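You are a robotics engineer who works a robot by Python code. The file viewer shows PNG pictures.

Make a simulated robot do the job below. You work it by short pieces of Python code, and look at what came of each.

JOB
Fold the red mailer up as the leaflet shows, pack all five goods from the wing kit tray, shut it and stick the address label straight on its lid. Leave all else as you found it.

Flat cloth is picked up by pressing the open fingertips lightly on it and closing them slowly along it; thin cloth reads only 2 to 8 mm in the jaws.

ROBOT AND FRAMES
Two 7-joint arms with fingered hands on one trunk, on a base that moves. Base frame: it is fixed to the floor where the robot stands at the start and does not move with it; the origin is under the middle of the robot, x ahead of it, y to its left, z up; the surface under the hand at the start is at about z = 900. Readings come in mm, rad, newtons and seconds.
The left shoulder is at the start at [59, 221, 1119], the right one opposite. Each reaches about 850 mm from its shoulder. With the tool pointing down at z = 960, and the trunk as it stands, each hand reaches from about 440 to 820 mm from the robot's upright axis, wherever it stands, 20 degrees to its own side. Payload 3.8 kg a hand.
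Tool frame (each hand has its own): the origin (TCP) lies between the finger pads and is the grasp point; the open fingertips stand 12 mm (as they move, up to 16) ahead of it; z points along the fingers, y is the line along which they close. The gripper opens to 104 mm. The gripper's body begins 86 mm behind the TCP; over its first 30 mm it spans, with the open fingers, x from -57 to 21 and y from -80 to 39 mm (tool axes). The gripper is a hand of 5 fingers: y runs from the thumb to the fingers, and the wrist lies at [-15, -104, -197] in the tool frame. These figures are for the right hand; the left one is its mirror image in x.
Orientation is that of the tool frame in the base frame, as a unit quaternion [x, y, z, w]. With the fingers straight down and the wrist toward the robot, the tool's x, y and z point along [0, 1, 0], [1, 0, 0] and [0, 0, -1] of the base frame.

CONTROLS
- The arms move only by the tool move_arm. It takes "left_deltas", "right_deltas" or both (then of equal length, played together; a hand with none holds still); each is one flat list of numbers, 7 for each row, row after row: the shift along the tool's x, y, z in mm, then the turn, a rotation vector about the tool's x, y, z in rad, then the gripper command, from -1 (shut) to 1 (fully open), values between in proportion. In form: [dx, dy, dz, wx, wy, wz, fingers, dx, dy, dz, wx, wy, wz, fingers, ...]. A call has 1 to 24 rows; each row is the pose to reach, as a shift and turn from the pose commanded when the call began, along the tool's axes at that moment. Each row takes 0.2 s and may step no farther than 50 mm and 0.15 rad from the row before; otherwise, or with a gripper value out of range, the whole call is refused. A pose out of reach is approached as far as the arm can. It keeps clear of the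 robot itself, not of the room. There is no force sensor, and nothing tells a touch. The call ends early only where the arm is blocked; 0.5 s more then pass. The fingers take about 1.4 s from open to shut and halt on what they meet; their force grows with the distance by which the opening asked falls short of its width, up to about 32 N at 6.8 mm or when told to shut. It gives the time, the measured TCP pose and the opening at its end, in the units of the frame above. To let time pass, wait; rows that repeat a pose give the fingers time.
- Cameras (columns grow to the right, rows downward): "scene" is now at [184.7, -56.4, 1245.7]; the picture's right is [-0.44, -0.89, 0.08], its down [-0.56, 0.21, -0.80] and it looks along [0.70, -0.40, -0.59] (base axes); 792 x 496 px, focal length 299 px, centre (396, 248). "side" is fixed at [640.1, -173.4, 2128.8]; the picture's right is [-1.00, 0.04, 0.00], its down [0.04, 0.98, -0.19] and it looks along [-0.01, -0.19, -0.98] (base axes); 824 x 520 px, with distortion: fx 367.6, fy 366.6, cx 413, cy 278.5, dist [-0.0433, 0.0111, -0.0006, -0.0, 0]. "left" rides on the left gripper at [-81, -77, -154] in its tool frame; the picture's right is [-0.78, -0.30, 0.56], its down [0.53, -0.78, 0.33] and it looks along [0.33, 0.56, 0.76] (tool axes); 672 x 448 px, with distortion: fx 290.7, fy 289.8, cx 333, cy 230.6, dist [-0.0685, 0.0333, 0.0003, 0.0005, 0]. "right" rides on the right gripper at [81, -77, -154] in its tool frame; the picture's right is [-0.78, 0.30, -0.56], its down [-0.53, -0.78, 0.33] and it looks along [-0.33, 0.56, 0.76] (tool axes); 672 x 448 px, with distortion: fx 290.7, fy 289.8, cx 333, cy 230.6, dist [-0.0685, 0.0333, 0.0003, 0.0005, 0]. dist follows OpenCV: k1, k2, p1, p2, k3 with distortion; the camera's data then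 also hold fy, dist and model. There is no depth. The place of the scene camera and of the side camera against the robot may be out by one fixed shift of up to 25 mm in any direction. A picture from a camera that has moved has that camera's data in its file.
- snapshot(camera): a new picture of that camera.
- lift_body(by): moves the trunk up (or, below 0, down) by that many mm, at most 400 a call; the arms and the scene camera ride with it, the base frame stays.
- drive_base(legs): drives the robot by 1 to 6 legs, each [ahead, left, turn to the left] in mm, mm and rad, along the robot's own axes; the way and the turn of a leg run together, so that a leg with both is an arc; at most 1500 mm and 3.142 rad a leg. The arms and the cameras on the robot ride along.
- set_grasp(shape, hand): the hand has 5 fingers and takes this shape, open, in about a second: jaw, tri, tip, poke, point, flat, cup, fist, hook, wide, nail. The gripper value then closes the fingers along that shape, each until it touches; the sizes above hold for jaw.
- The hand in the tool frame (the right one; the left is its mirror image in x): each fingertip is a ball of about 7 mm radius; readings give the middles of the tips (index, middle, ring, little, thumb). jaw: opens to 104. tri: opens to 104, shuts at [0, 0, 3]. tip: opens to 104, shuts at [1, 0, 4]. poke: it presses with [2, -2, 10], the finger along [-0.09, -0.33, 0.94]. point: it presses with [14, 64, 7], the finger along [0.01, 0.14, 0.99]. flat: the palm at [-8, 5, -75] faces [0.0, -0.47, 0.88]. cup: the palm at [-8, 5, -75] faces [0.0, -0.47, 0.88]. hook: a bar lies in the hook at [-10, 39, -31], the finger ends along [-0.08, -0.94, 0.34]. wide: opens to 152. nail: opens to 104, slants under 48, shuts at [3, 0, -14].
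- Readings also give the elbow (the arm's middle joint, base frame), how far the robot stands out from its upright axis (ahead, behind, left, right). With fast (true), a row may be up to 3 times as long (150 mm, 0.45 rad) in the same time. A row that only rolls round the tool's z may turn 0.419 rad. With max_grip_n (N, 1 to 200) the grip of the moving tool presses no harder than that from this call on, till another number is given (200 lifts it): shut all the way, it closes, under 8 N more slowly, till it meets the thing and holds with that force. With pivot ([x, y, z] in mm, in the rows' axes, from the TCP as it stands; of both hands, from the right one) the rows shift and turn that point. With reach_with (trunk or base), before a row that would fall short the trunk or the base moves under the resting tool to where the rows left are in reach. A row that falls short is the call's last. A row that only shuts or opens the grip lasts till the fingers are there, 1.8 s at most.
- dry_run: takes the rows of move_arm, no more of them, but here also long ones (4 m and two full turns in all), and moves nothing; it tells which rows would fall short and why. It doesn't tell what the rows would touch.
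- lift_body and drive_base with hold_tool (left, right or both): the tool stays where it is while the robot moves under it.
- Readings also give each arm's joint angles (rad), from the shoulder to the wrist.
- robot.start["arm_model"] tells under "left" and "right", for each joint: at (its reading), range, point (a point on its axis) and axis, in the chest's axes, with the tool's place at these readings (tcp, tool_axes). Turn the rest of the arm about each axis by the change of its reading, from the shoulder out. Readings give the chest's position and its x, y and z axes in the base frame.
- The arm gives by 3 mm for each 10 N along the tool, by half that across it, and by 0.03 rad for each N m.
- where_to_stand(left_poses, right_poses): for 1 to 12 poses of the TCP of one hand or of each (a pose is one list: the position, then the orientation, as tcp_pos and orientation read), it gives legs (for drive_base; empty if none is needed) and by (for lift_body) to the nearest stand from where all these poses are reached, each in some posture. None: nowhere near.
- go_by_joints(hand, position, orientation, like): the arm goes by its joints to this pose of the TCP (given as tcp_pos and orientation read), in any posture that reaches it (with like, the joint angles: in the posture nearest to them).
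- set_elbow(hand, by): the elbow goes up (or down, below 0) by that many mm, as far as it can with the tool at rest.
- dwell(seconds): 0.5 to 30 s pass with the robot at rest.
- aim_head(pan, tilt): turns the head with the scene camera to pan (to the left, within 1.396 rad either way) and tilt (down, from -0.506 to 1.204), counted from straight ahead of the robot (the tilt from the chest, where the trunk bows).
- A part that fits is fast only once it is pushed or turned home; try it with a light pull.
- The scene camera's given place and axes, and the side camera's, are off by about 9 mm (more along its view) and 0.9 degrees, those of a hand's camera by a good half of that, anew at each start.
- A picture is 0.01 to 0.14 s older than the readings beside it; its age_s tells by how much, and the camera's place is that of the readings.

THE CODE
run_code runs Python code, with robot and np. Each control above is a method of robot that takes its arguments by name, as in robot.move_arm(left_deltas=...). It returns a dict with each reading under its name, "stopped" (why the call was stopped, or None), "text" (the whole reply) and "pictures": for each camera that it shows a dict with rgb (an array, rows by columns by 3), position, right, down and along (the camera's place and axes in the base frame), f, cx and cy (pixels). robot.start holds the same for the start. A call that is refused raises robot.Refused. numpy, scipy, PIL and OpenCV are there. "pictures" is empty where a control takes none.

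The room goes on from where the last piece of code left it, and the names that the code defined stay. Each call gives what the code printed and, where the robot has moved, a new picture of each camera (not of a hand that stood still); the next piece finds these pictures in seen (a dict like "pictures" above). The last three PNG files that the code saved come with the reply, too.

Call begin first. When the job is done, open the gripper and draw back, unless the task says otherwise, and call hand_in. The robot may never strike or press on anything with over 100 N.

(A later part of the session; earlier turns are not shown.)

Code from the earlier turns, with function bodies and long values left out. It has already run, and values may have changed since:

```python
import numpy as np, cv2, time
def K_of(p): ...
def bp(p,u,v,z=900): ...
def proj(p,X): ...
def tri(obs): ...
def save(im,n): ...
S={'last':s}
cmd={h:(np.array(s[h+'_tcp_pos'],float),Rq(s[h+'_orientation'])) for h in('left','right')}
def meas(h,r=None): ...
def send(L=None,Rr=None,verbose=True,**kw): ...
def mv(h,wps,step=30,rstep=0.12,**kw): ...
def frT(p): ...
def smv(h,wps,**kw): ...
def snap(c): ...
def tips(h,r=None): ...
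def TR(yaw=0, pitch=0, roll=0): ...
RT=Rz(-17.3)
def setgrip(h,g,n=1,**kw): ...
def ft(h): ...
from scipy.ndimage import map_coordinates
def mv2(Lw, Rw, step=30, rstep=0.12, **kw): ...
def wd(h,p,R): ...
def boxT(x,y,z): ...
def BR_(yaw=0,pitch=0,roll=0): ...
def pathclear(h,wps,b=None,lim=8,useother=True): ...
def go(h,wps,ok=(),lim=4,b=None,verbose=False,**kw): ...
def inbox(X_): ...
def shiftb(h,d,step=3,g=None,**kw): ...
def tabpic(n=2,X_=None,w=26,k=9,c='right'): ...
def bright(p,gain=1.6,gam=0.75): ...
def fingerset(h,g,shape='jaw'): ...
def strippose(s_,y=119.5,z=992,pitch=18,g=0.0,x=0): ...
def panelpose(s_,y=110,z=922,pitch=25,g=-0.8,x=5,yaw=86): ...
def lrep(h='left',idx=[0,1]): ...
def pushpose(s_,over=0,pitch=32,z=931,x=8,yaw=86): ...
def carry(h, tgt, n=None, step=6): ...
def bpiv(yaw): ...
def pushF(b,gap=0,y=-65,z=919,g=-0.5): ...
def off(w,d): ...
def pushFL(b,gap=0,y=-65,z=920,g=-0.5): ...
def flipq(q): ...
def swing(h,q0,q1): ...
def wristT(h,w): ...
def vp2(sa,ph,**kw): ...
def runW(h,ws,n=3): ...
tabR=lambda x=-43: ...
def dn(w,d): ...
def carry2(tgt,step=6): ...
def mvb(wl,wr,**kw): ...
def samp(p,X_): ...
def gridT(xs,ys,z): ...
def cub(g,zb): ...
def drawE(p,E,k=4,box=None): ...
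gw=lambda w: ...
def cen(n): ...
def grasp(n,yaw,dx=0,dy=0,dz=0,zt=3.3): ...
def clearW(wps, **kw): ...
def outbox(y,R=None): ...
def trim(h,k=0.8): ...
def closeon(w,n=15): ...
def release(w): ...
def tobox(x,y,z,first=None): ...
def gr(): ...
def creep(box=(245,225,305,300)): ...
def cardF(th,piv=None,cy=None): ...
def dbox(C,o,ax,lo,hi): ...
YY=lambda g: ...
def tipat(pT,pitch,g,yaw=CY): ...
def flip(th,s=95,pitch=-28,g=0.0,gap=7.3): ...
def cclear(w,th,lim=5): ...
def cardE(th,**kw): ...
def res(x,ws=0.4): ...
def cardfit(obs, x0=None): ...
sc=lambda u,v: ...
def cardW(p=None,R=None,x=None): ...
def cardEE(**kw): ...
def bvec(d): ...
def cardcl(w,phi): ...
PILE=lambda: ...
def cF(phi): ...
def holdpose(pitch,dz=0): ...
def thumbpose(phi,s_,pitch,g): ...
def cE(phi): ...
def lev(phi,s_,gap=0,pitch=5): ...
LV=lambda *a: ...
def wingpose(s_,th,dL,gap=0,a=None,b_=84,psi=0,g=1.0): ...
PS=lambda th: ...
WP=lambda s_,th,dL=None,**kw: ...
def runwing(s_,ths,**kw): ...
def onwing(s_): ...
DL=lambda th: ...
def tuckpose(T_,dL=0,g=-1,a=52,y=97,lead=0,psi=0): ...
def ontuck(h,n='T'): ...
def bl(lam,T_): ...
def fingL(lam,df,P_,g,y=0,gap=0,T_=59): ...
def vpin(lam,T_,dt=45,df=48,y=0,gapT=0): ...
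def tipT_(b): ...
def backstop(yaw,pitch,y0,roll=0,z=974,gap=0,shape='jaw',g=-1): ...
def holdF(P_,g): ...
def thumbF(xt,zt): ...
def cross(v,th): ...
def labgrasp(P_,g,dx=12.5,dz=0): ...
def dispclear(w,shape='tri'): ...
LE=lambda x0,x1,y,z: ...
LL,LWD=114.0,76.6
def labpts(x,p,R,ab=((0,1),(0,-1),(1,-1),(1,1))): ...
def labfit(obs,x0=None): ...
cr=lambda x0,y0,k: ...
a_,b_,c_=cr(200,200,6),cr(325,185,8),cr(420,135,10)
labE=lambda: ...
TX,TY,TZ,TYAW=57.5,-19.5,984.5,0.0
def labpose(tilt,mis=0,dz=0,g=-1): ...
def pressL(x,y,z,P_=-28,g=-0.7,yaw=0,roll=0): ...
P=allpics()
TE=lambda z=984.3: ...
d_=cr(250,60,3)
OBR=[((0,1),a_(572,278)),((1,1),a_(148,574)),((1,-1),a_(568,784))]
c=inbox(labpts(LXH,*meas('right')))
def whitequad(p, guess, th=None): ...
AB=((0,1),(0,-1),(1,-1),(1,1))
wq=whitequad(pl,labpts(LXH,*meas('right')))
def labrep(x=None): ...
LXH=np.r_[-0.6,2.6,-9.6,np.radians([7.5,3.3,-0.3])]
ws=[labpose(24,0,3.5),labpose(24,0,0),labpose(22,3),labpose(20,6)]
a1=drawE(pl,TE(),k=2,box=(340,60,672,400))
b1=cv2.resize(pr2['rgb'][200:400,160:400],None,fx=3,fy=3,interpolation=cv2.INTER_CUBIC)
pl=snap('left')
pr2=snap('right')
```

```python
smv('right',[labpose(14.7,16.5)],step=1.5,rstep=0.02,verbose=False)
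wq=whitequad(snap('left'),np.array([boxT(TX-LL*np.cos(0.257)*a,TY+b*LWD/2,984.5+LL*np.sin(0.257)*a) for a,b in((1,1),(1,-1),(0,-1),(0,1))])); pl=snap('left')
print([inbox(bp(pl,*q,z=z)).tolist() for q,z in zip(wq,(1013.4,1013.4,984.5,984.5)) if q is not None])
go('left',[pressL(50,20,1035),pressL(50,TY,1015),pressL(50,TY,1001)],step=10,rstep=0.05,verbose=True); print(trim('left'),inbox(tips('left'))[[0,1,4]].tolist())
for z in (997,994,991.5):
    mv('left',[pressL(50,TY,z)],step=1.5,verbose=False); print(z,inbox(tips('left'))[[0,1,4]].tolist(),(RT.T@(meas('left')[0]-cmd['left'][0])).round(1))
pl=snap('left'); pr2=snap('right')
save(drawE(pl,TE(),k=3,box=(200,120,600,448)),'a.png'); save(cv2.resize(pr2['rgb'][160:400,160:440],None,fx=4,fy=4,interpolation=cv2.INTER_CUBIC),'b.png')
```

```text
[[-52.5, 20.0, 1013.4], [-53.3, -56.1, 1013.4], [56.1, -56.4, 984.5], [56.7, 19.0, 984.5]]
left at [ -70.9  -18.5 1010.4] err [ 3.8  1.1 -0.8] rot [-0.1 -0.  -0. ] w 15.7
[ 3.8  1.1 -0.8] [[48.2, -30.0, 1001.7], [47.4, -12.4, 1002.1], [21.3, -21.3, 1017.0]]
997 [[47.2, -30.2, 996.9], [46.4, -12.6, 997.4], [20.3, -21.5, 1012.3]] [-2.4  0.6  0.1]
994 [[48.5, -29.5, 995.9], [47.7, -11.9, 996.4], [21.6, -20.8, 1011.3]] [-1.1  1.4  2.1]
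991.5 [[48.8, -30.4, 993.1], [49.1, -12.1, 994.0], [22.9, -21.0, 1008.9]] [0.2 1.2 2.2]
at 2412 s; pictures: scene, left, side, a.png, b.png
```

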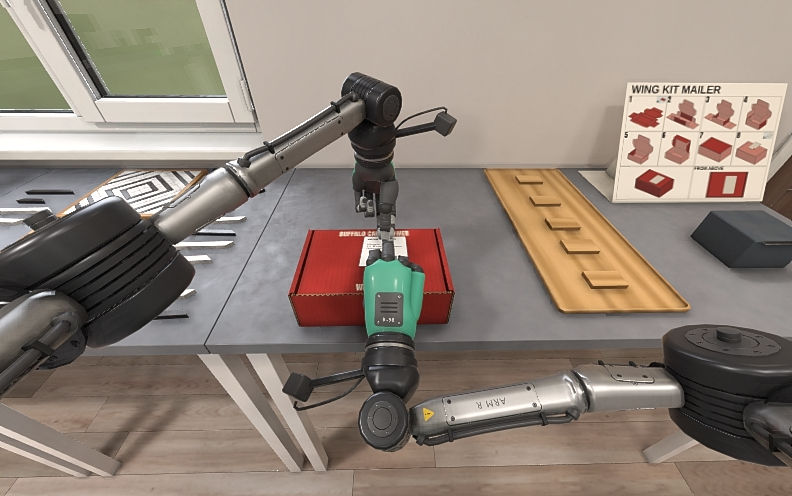

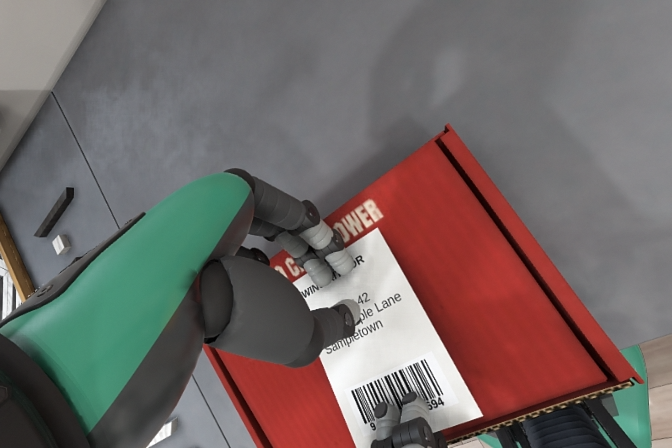

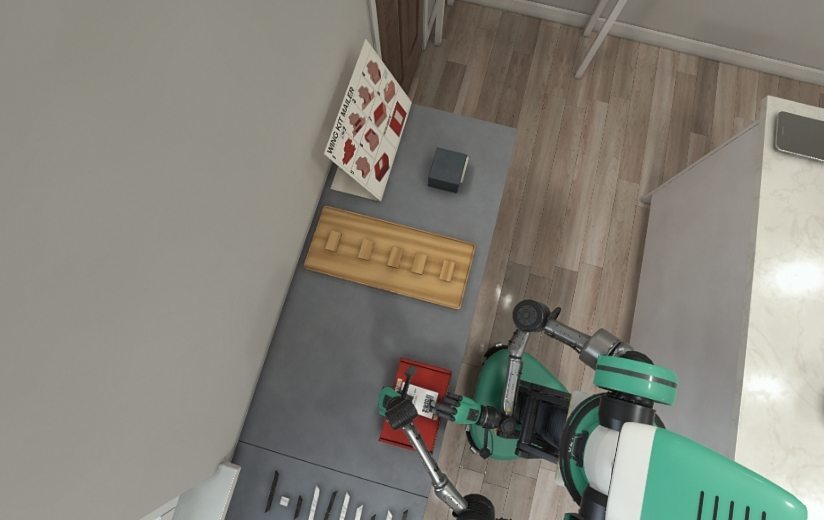

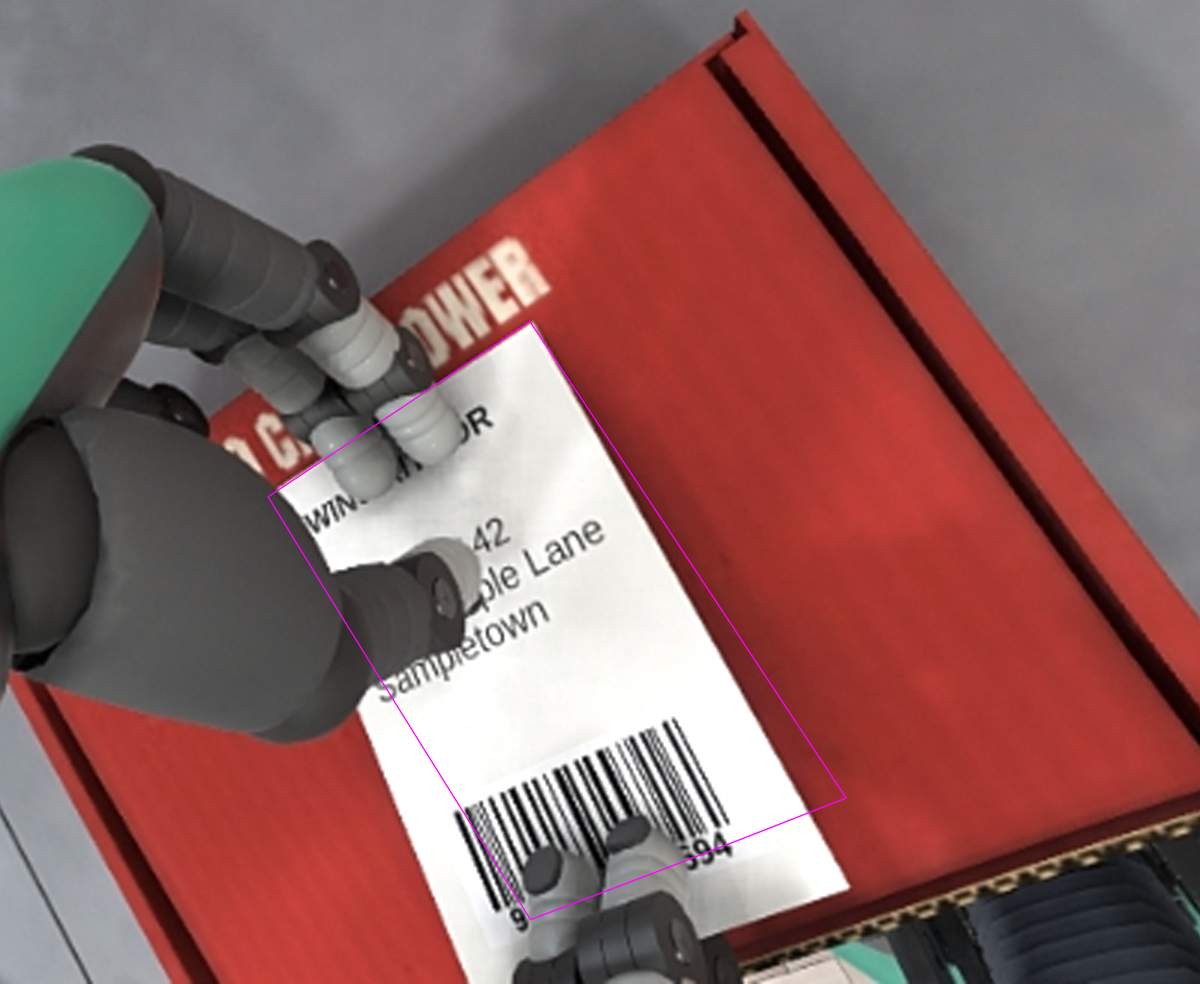

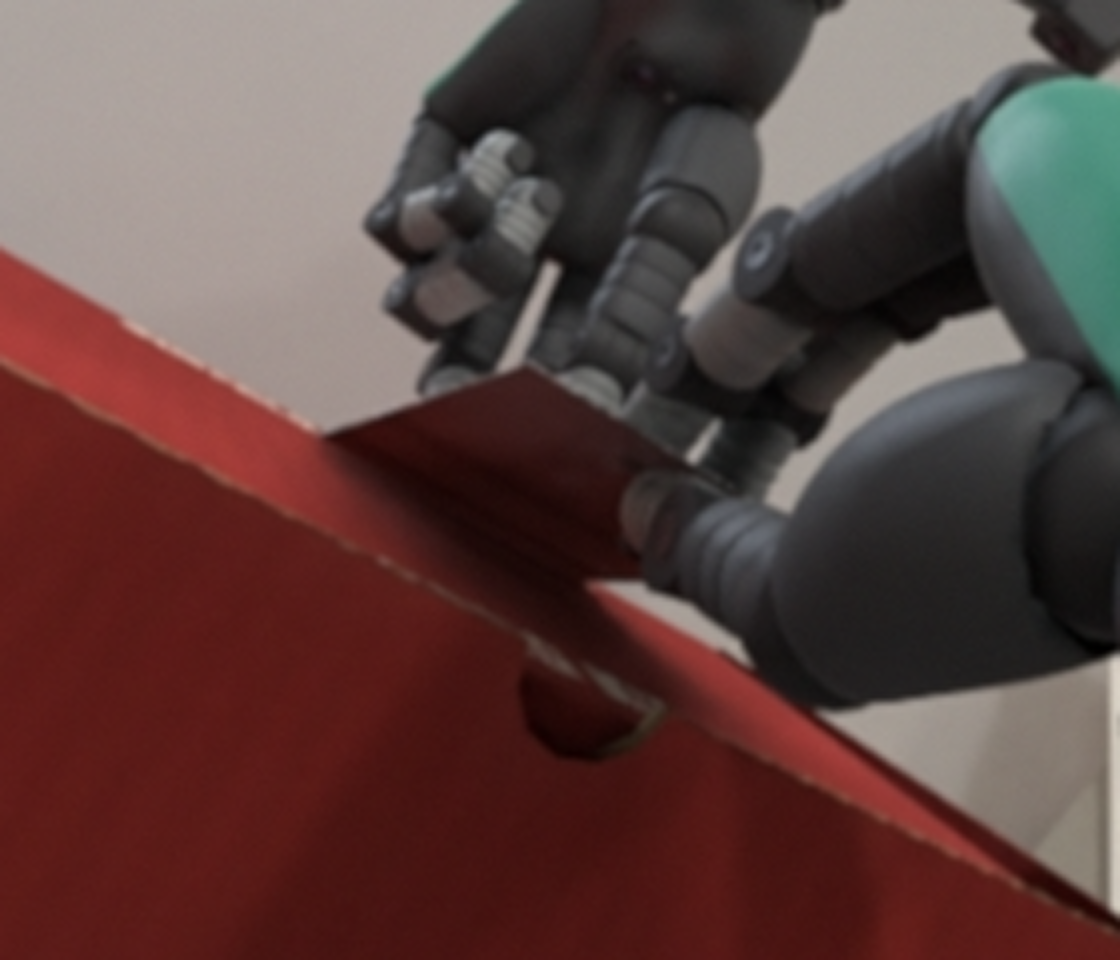

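```python
mv('left',[pressL(50,TY,990.3)],step=1.5,verbose=False)
p1,R1=cmd['right']; yv=R1[:,1]
send(None,[(p1+yv*1.5,R1,-0.9),(p1+yv*4,R1,-0.8),(p1+yv*6.5,R1,-0.7),(p1+yv*7,R1,-0.7),(p1+yv*7,R1,-0.7)])
print(inbox(tips('right'))[[0,1,4]].tolist())
pl=snap('left'); a1=drawE(pl,TE(),k=2,box=(250,160,560,448))
p2=cmd['right'][0].copy()
mv2([pressL(50,TY,990),pressL(49.5,TY,988.5),pressL(49.5,TY,988)],[(p2+bvec([-10,0,0]),R1),(p2+bvec([-22,0,0]),R1),(p2+bvec([-34,0,3]),R1)],step=2.5)
pl=snap('left'); pr2=snap('right'); print(inbox(tips('left'))[[0,1]].tolist())
save(np.hstack([a1,drawE(pl,TE(),k=2,box=(250,160,560,448))]),'a.png'); save(cv2.resize(pr2['rgb'][160:400,160:440],None,fx=4,fy=4,interpolation=cv2.INTER_CUBIC),'b.png')
```

```text
right at [-155.1  -16.7 1016.1] err [-0.8  0.7 -0.4] rot [-0.2 -0.2  0.3] w 18.1
[[-32.0, -10.6, 1026.2], [-32.9, -27.1, 1027.4], [-47.1, -19.7, 995.8]]
left at [ -75.4  -18.1 1003.2] err [-0.3  1.6  5. ] rot [-0.1 -0.5  0.1] w 15.5
right at [-187.9  -17.  1018.2] err [ 0.4  0.6 -1.3] rot [-0.2 -0.2  0.3] w 15.9
[[48.6, -29.5, 993.2], [48.1, -11.6, 993.4]]
at 2418 s; pictures: scene, right, side, a.png, b.png
```

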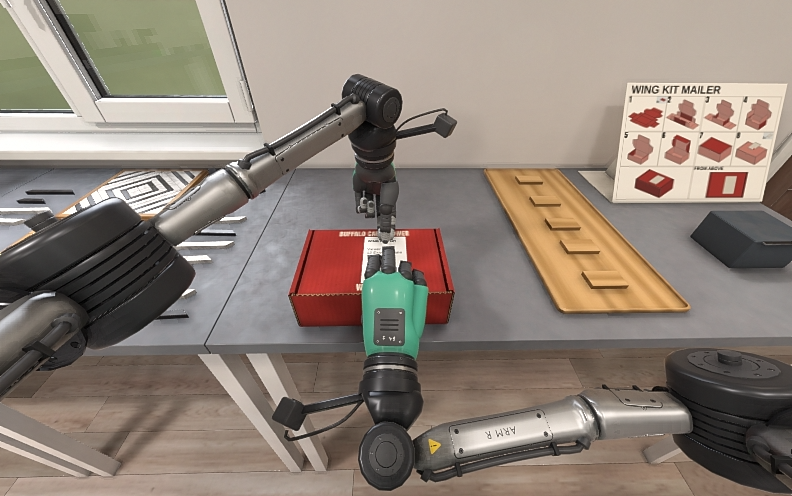

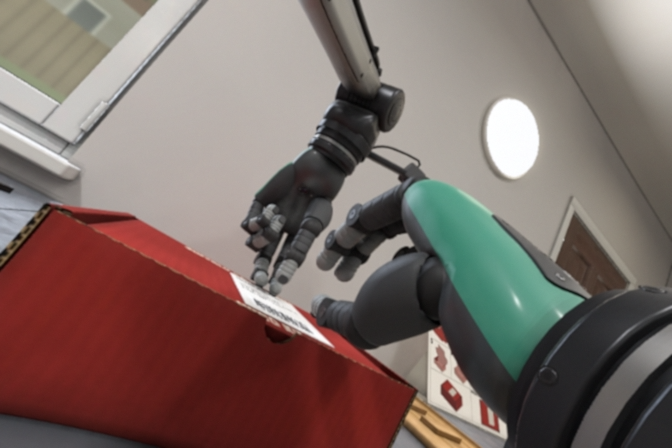

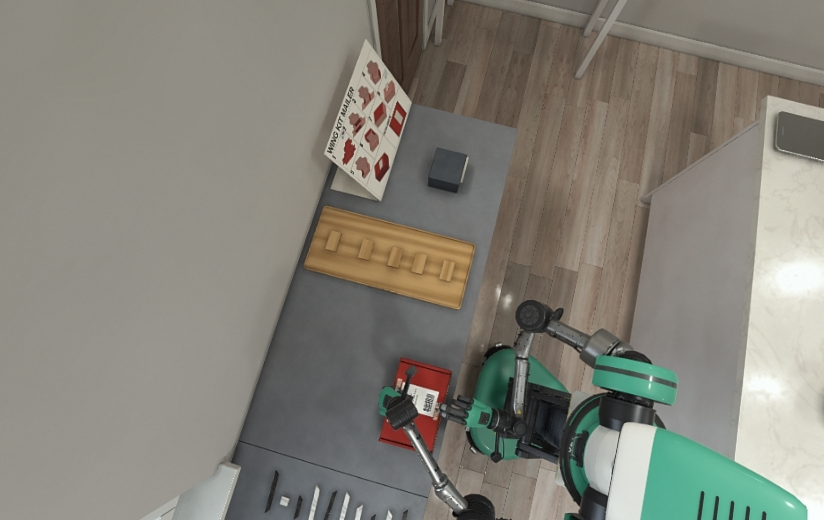

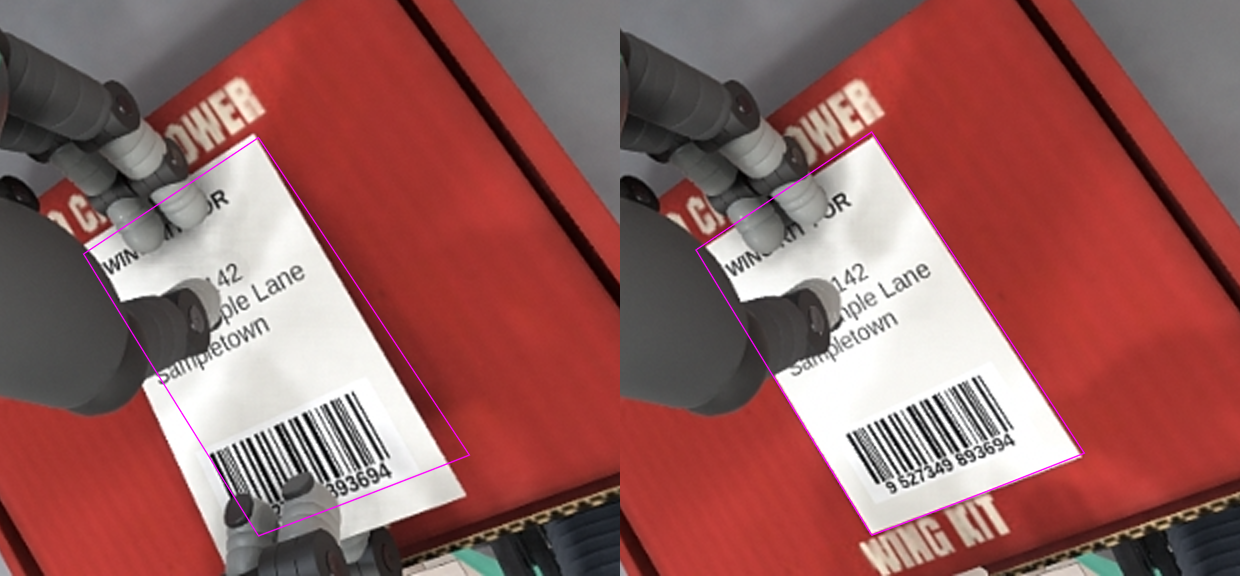

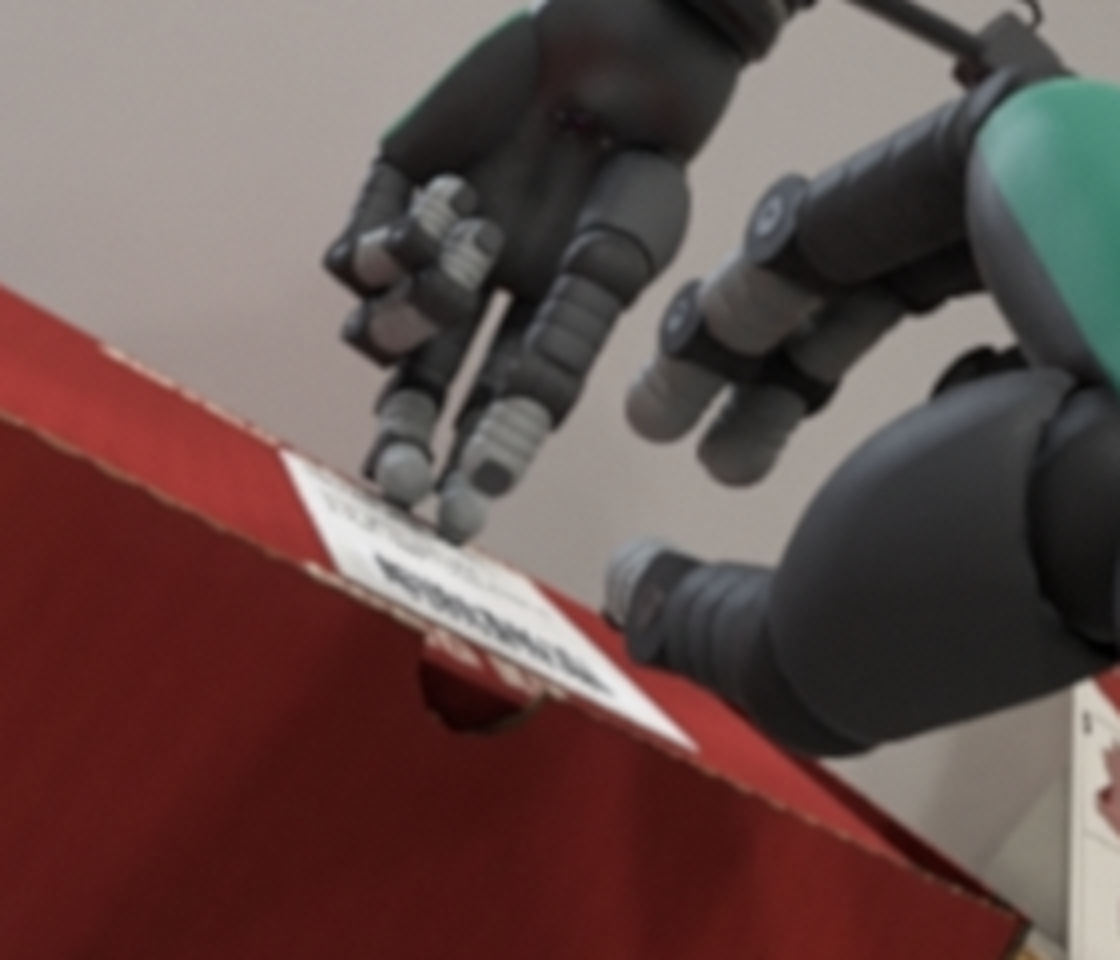

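```python
r=robot.dwell(seconds=2); S['last']=r
go('right',[(cmd['right'][0]+bvec([-30,0,35]),cmd['right'][1],-0.3),(frT((-190,-200,1090)),TR(0,55),0),(frT((-170,-330,1130)),TR(0,25),0.5)],step=20,rstep=0.09)
zl=lambda x: 993.0-(50-x)*0.024
def dab(x,y,d=4.5,n=6):
    mv('left',[(cmd['left'][0]*[1,1,0]+[0,0,pressL(x,y,1001)[0][2]],cmd['left'][1])],step=4,verbose=False)
    smv('left',[pressL(x,y,1001),pressL(x,y,zl(x)+2)],step=10,verbose=False)
    w=pressL(x,y,zl(x)-d); mv('left',[w],step=2,verbose=False); send([w]*n,None,verbose=False)
    print((x,y),inbox(tips('left'))[[0,1],2].tolist(),(RT.T@(meas('left')[0]-cmd['left'][0])).round(1))
for x,y in ((0,TY),(-44,TY),(-44,TY+21),(-44,TY-21),(0,TY-21),(0,TY+21),(45,TY+21),(45,TY-21),(22,TY),(-22,TY)): dab(x,y)
mv('left',[(cmd['left'][0]+[0,0,15],cmd['left'][1])],step=4,verbose=False)
go('left',[pressL(10,60,1035,P_=-25)],step=12)
pl=snap('left'); save(drawE(pl,TE(),k=3,box=(250,60,672,448)),'a.png')
```

```text
right hand would fall short: row 2, 3 (row 2: joint 4 at its end (1 is at the shoulder); short by 79.0 mm and 0.087 rad; another posture of the arm reaches the last pose; with reach_with the robot looks for a place from which the rows are in reach)
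right fingertips at the last pose, as now bent (base frame): [[504.0, -305.0, 1132.0], [499.0, -320.0, 1133.0], [452.0, -324.0, 1177.0], [446.0, -333.0, 1182.0], [476.0, -305.0, 1120.0]]
Traceback (most recent call last):
  File "code246", line 2, in <module>
    go('right',[(cmd['right'][0]+bvec([-30,0,35]),cmd['right'][1],-0.3),(frT((-190,-200,1090)),TR(0,55),0),(frT((-170,-330,1130)),TR(0,25),0.5)],step=20,rstep=0.09)
    ~~^^^^^^^^^^^^^^^^^^^^^^^^^^^^^^^^^^^^^^^^^^^^^^^^^^^^^^^^^^^^^^^^^^^^^^^^^^^^^^^^^^^^^^^^^^^^^^^^^^^^^^^^^^^^^^^^^^^^^^^^^^^^^^^^^^^^^^^^^^^^^^^^^^^^^^^^^^^^^^
  File "code44", line 16, in go
    return smv(h,wps,verbose=verbose,**kw)
  File "code8", line 9, in smv
    if not ok: print(t); raise RuntimeError('unreachable')
                         ^^^^^^^^^^^^^^^^^^^^^^^^^^^^^^^^^
RuntimeError: unreachable
at 2420 s; pictures: scene, side
```

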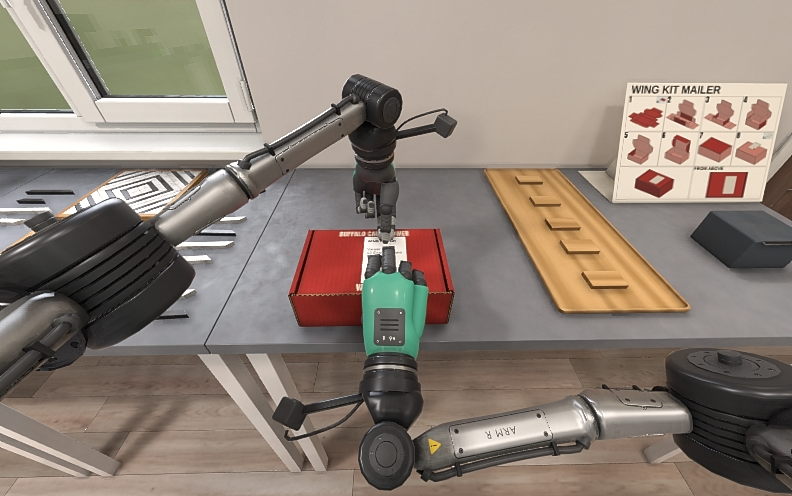

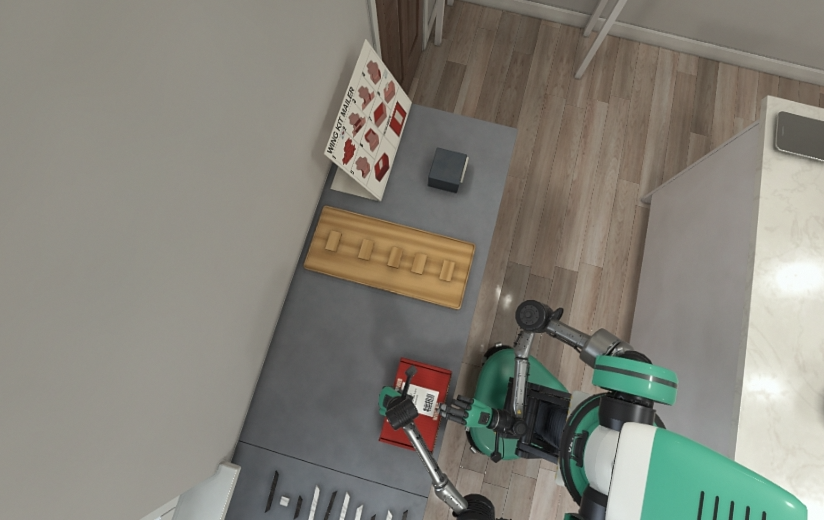

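```python
wps=[(frT((-198,-80,1035)),TR(0,66),-0.5),(frT((-160,-200,1035)),TR(0,64),-0.3),(frT((-105,-310,1065)),TR(0,45),0),(frT((-115,-400,1120)),TR(0,20),0.5)]
print([round(wd('right',*w[:2])) for w in wps],pathclear('right',wps,lim=15))
go('right',wps,step=20,rstep=0.09)
zl=lambda x: 993.0-(50-x)*0.024
def dab(x,y,d=4.5,n=6):
    mv('left',[(cmd['left'][0]*[1,1,0]+[0,0,pressL(x,y,1001)[0][2]],cmd['left'][1])],step=4,verbose=False)
    smv('left',[pressL(x,y,1001),pressL(x,y,zl(x)+2)],step=10,verbose=False)
    w=pressL(x,y,zl(x)-d); mv('left',[w],step=2,verbose=False); send([w]*n,None,verbose=False)
    print((x,y),inbox(tips('left'))[[0,1],2].tolist(),(RT.T@(meas('left')[0]-cmd['left'][0])).round(1))
for x,y in ((0,TY),(-44,TY),(-44,TY+21),(-44,TY-21),(0,TY-21),(0,TY+21),(45,TY+21),(45,TY-21),(22,TY),(-22,TY)): dab(x,y)
mv('left',[(cmd['left'][0]+[0,0,15],cmd['left'][1])],step=4,verbose=False)
go('left',[pressL(10,60,1035,P_=-25)],step=12)
pl=snap('left'); save(drawE(pl,TE(),k=3,box=(250,60,672,448)),'a.png')
```

```text
[306, 291, 314, 380] {'F': ('thumb3', 12.5)}
(0, -19.5) [990.6, 989.7] [-1.9  0.8  2.5]
(-44, -19.5) [988.0, 987.3] [-1.2  1.2  1.6]
(-44, 1.5) [989.3, 988.5] [-1.9  1.5  2.8]
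(-44, -40.5) [990.1, 987.9] [-1.7  0.6  2.2]
(0, -40.5) [988.0, 988.8] [-2.5  0.   1.5]
(0, 1.5) [991.1, 989.5] [-0.5  0.2  2.5]
(45, 1.5) [991.0, 990.3] [-0.  -0.8  2.3]
(45, -40.5) [989.5, 989.4] [ 0.2 -0.2  1.4]
(22, -19.5) [990.7, 990.1] [-1.6  1.6  2.6]
(-22, -19.5) [988.8, 988.4] [-1.9  0.5  1.7]
at 2481 s; pictures: scene, right, left, side, a.png
```

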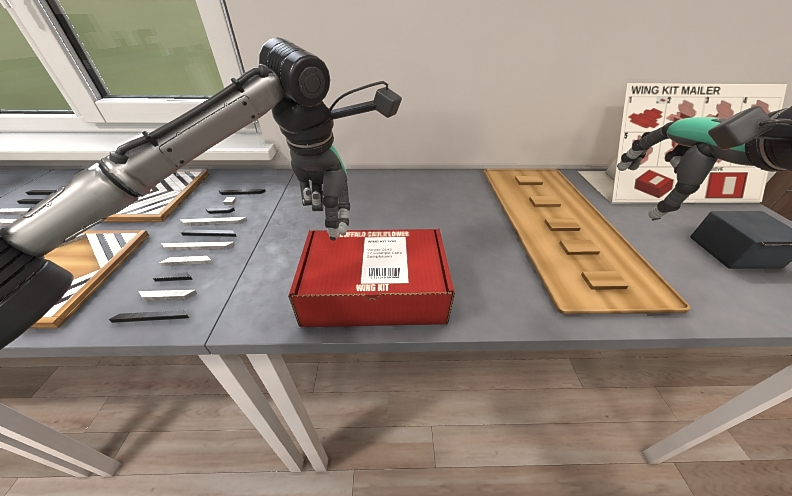

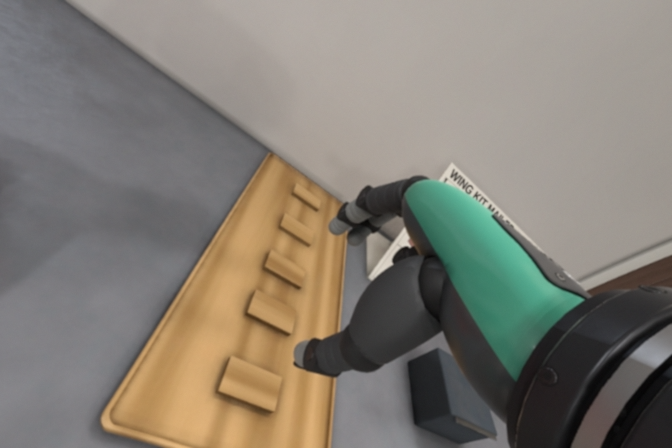

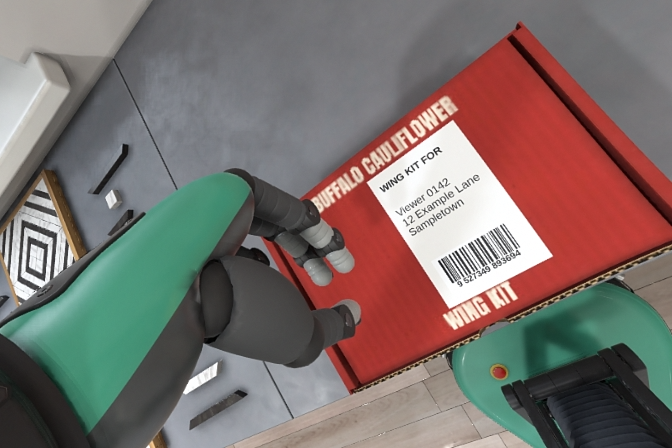

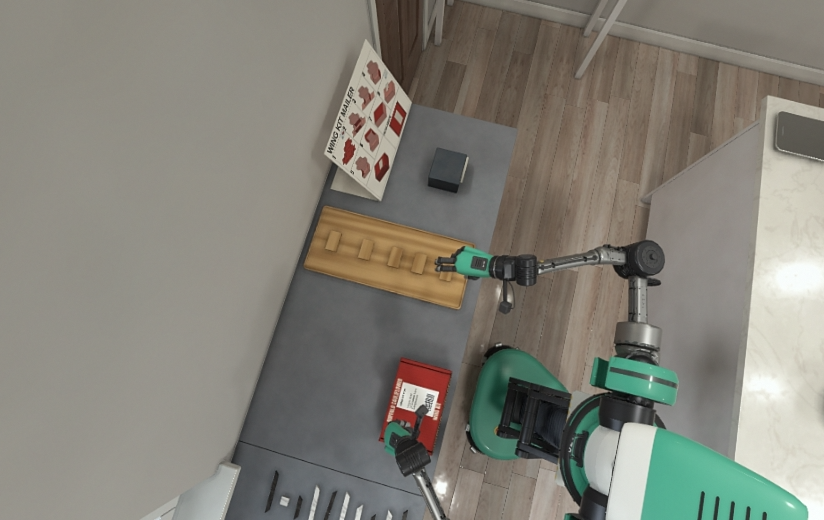

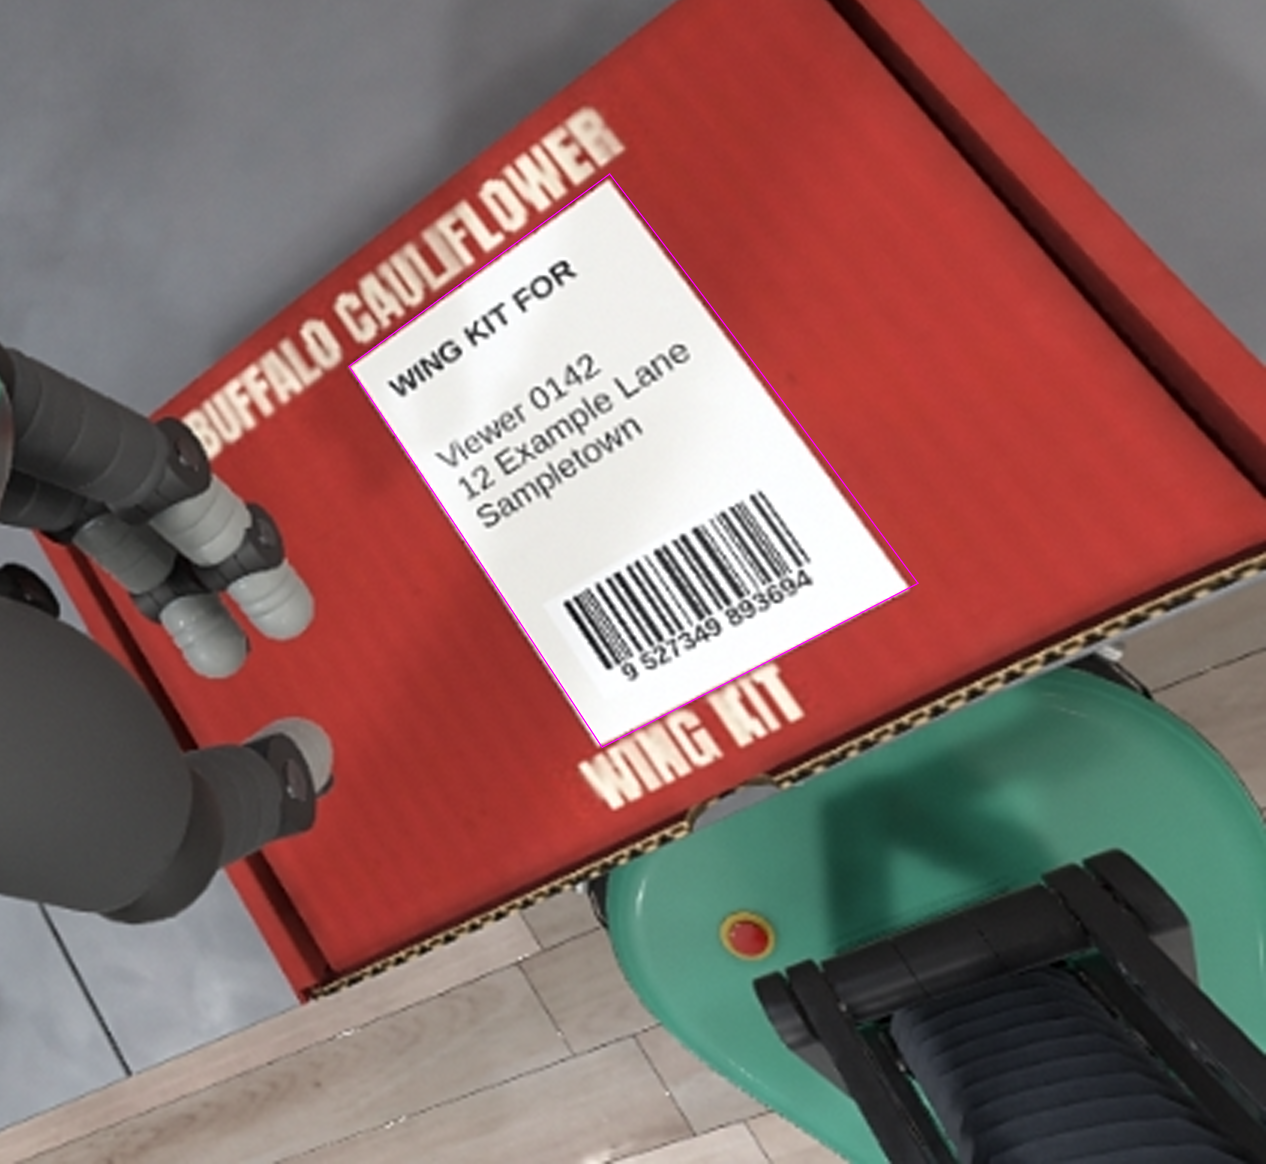

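```python
def labnow(p):
    g=np.array([boxT(TX-LL*a,TY+b*LWD/2,984.3-2.6*a) for a,b in((1,1),(1,-1),(0,-1),(0,1))]); wq=whitequad(p,g)
    c=np.array([inbox(bp(p,*q,z=z)) for q,z in zip(wq,(981.7,981.7,984.3,984.3))]); return c.mean(0).round(1).tolist(),np.degrees(np.arctan2(*((c[3]+c[2]-c[0]-c[1])[[1,0]]))).round(2),np.round(wq,1).tolist()
print(labnow(pl)); VW=pressL(10,60,1035,P_=-25)
go('left',[pressL(0,TY,1008)],step=12)
for x,y in ((0,TY),(-38,TY+18),(-38,TY-18),(38,TY-18),(38,TY+18)): dab(x,y,d=8.5,n=10)
dab(0,TY,d=4.5,n=1)
mv('left',[pressL(0,TY+9,zl(0)-4.5)],step=1.5,verbose=True); print(inbox(tips('left'))[[0,1]].tolist())
mv('left',[(cmd['left'][0]+[0,0,15],cmd['left'][1])],step=3,verbose=False)
go('left',[VW],step=12)
pl2=snap('left'); print(labnow(pl2)); save(np.hstack([cv2.resize(p['rgb'][70:350,330:590],None,fx=3,fy=3,interpolation=cv2.INTER_CUBIC) for p in (pl,pl2)]),'a.png')
```

```text
([0.2, -18.6, 983.0], np.float64(-0.45), [[449.0, 308.6], [552.8, 255.9], [452.3, 119.2], [366.0, 182.0]])
(0, -19.5) [989.6, 990.9] [-1.1 -0.3  7.2]
(-38, -1.5) [987.0, 986.2] [-0.9 -0.2  3.9]
(-38, -37.5) [988.8, 988.4] [-0.9  0.9  6.1]
(38, -37.5) [991.1, 990.9] [-2.1  1.2  6.5]
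(38, -1.5) [991.9, 990.6] [-0.9  0.8  7.3]
(0, -19.5) [989.5, 988.2] [-1.3  1.8  1.8]
left at [-125.8  -11.7  998.7] err [-1.1 -1.   1.2] rot [-0.1 -0.2 -0.2] w 16.7
[[-2.3, -23.0, 988.9], [-1.1, -5.0, 987.5]]
([-0.7, -18.1, 983.0], np.float64(-0.38), [[448.9, 307.6], [552.6, 254.0], [451.8, 117.6], [365.7, 180.8]])
at 2526 s; pictures: scene, side, a.png
```

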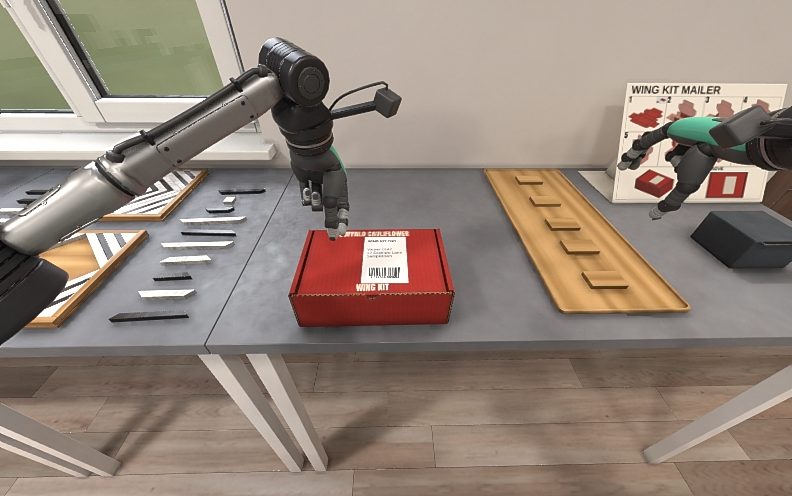

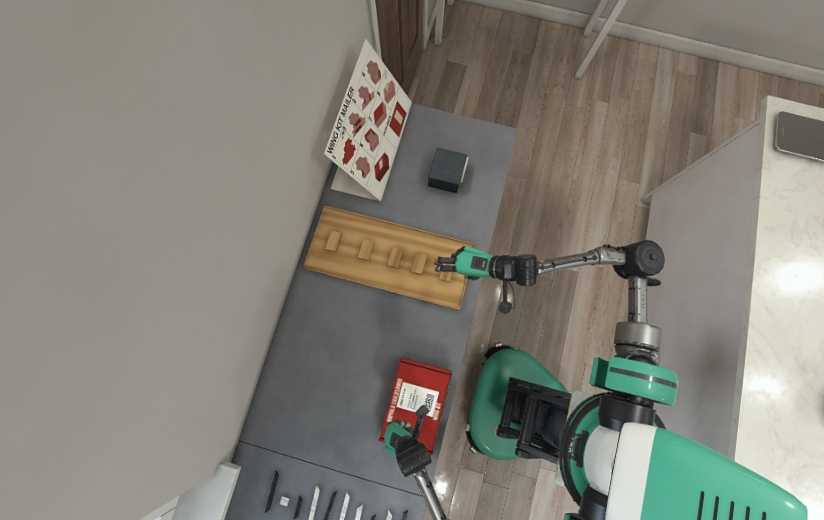

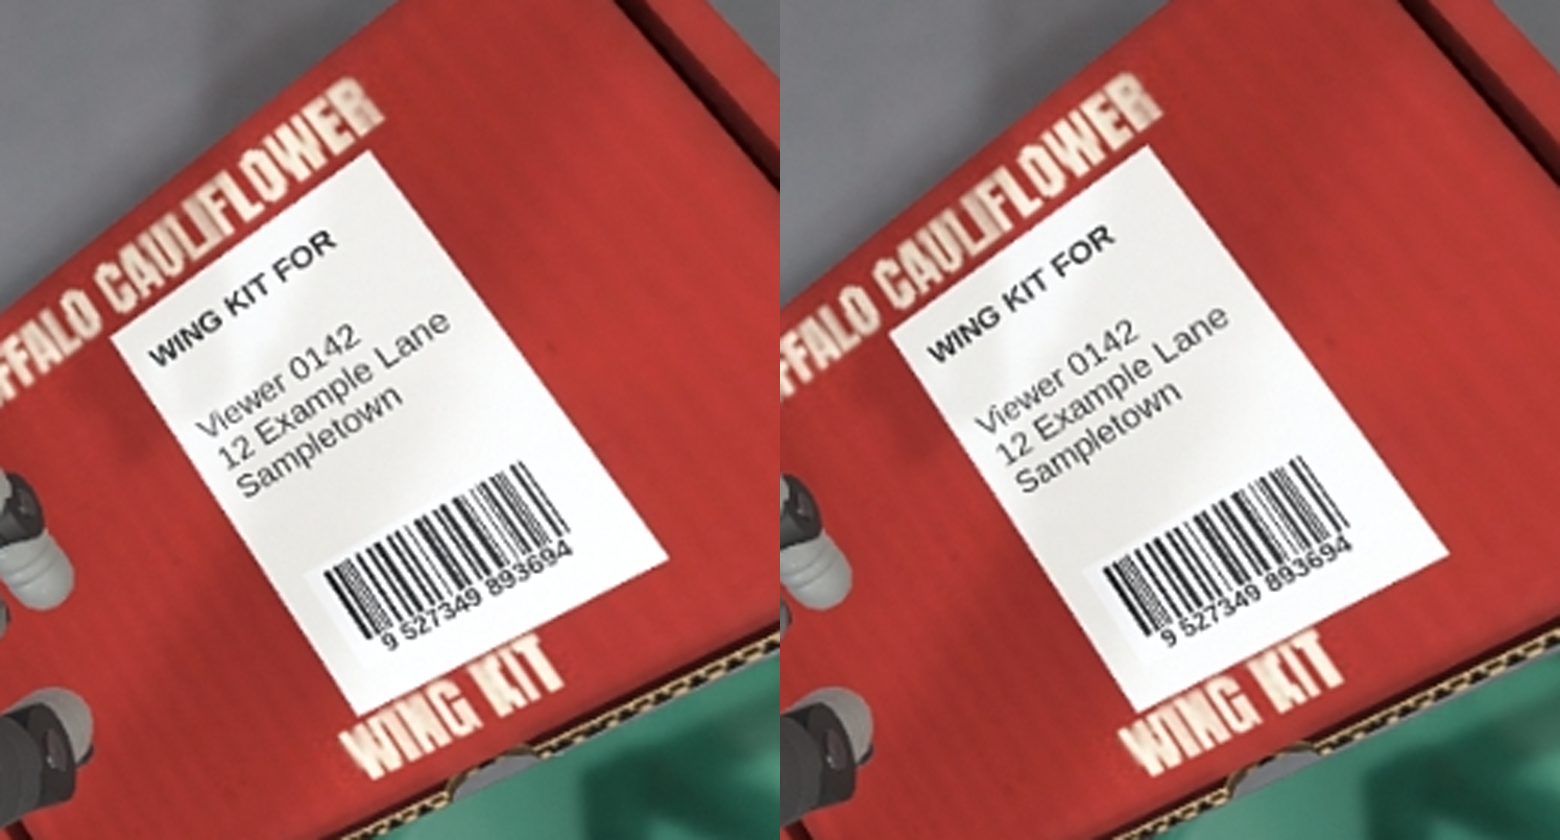

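```python
r=go('left',[(frT((-90,170,1080)),BR_(0,-22),-0.3),(frT((-130,330,1120)),BR_(0,-10),0.5),(frT((-190,400,1130)),TR(0,5),1)],step=22,rstep=0.1)
print(type(r), (r.get('stopped') if isinstance(r,dict) else r))
for h in ('left','right'):
    try:
        r=setgrip(h,1,3,max_grip_n=200)
    except Exception as e:
        print(h,'err',e)
r=robot.dwell(seconds=10)
print(r['text'])
```

```text
<class 'dict'> None
left at [-190.9  400.9 1129.8] err [-0.9  0.9 -0.2] rot [-0.2  0.   0.1] w 97.7
right at [-114.4 -401.2 1120.1] err [ 0.6 -1.2  0.1] rot [-0.  -0.2  0.2] w 97.2
time_s: 2546.5
left_tcp_pos: [684.3, 395.7, 1129.8]
left_orientation: [0.804, 0.593, 0.024, 0.036]
left_width: 97.7
left_shape: tri
left_fingertips: [[-8.3, 57.8, 3.1], [8.0, 58.5, 3.9], [25.0, -6.9, -55.6], [37.1, -8.1, -62.1], [-0.5, -59.6, 0.9]]
left_joint angles: [1.241, 1.73, -0.846, 1.99, 1.532, -1.129, 0.342]
left_elbow: [302.2, 608.4, 1228.4]
right_tcp_pos: [518.9, -392.9, 1120.1]
right_orientation: [0.792, 0.585, 0.104, 0.141]
right_width: 97.2
right_shape: tri
right_fingertips: [[9.3, 58.3, 2.9], [-8.9, 59.7, 3.8], [-25.2, -7.0, -55.6], [-35.7, -7.9, -62.3], [-0.7, -58.3, 0.8]]
right_joint angles: [1.546, 1.543, -1.251, 2.023, 1.141, -0.888, 0.62]
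right_elbow: [37.0, -385.3, 1205.6]
trunk travel left (down, up): [-276.0, 180.0]
robot x, y, heading: [119.0, 124.4, -0.314]
stands out: [604.0, 390.0, 576.0, 576.0]
chest position: [117.8, 125.4, 1205.0]
chest axes: [[0.9485, -0.3046, -0.0873], [0.3058, 0.9521, 0.0], [0.0832, -0.0267, 0.9962]]
head pan, tilt: [-0.002, 0.62]
at 2546 s; pictures: scene, right, left, side
```

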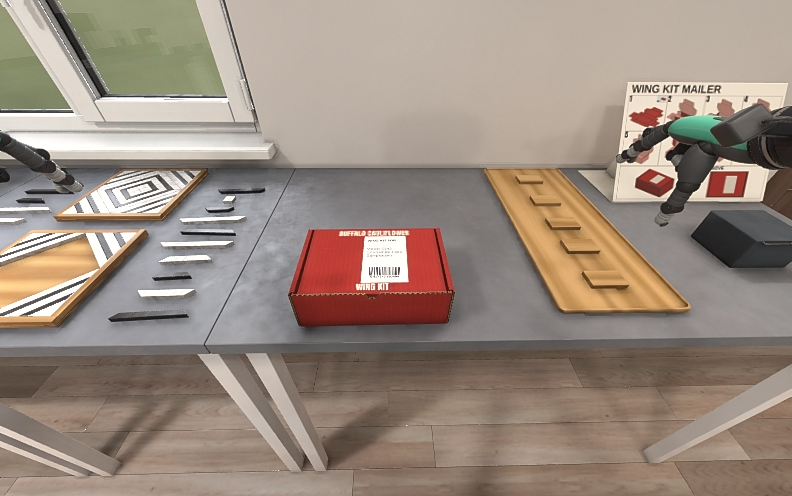

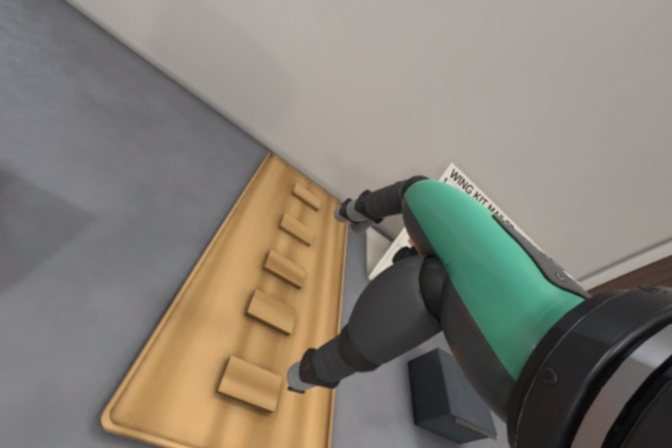

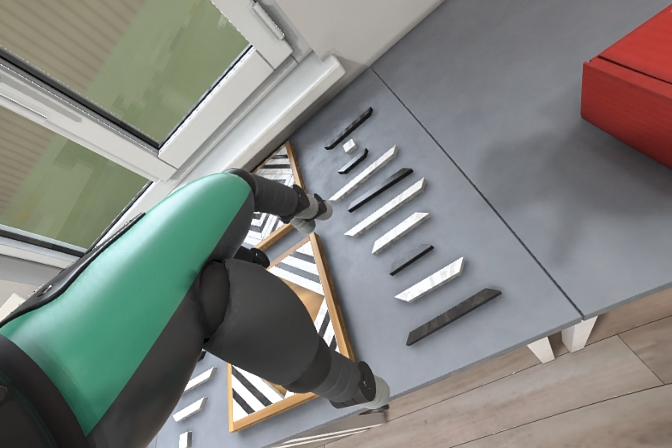

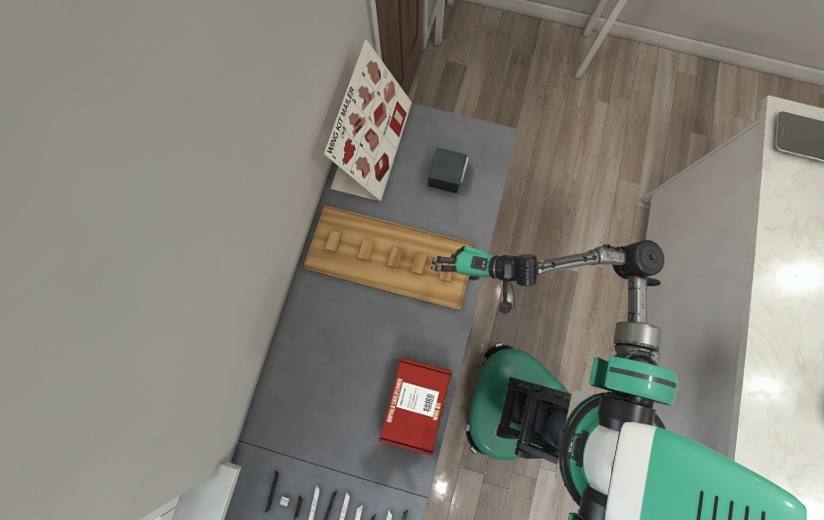

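```python
from PIL import Image
a=robot.snapshot(camera='scene')['pictures']['scene']['rgb']
robot.dwell(seconds=20)
b=robot.snapshot(camera='scene')['pictures']['scene']['rgb']
s=robot.snapshot(camera='side')['pictures']['side']['rgb']
ca=a[210:340,270:475]; cb=b[210:340,270:475]
print('diff', np.abs(ca.astype(float)-cb.astype(float)).mean())
Image.fromarray(np.ascontiguousarray(cb).astype('uint8')).resize((205*5,130*5),Image.LANCZOS).save('final_scene.png')
Image.fromarray(np.ascontiguousarray(s[345:465,360:470]).astype('uint8')).resize((110*6,120*6),Image.LANCZOS).save('final_side.png')
```

```text
diff 0.7936835522201375
at 2569 s; pictures: scene, side, final_scene.png, final_side.png
```

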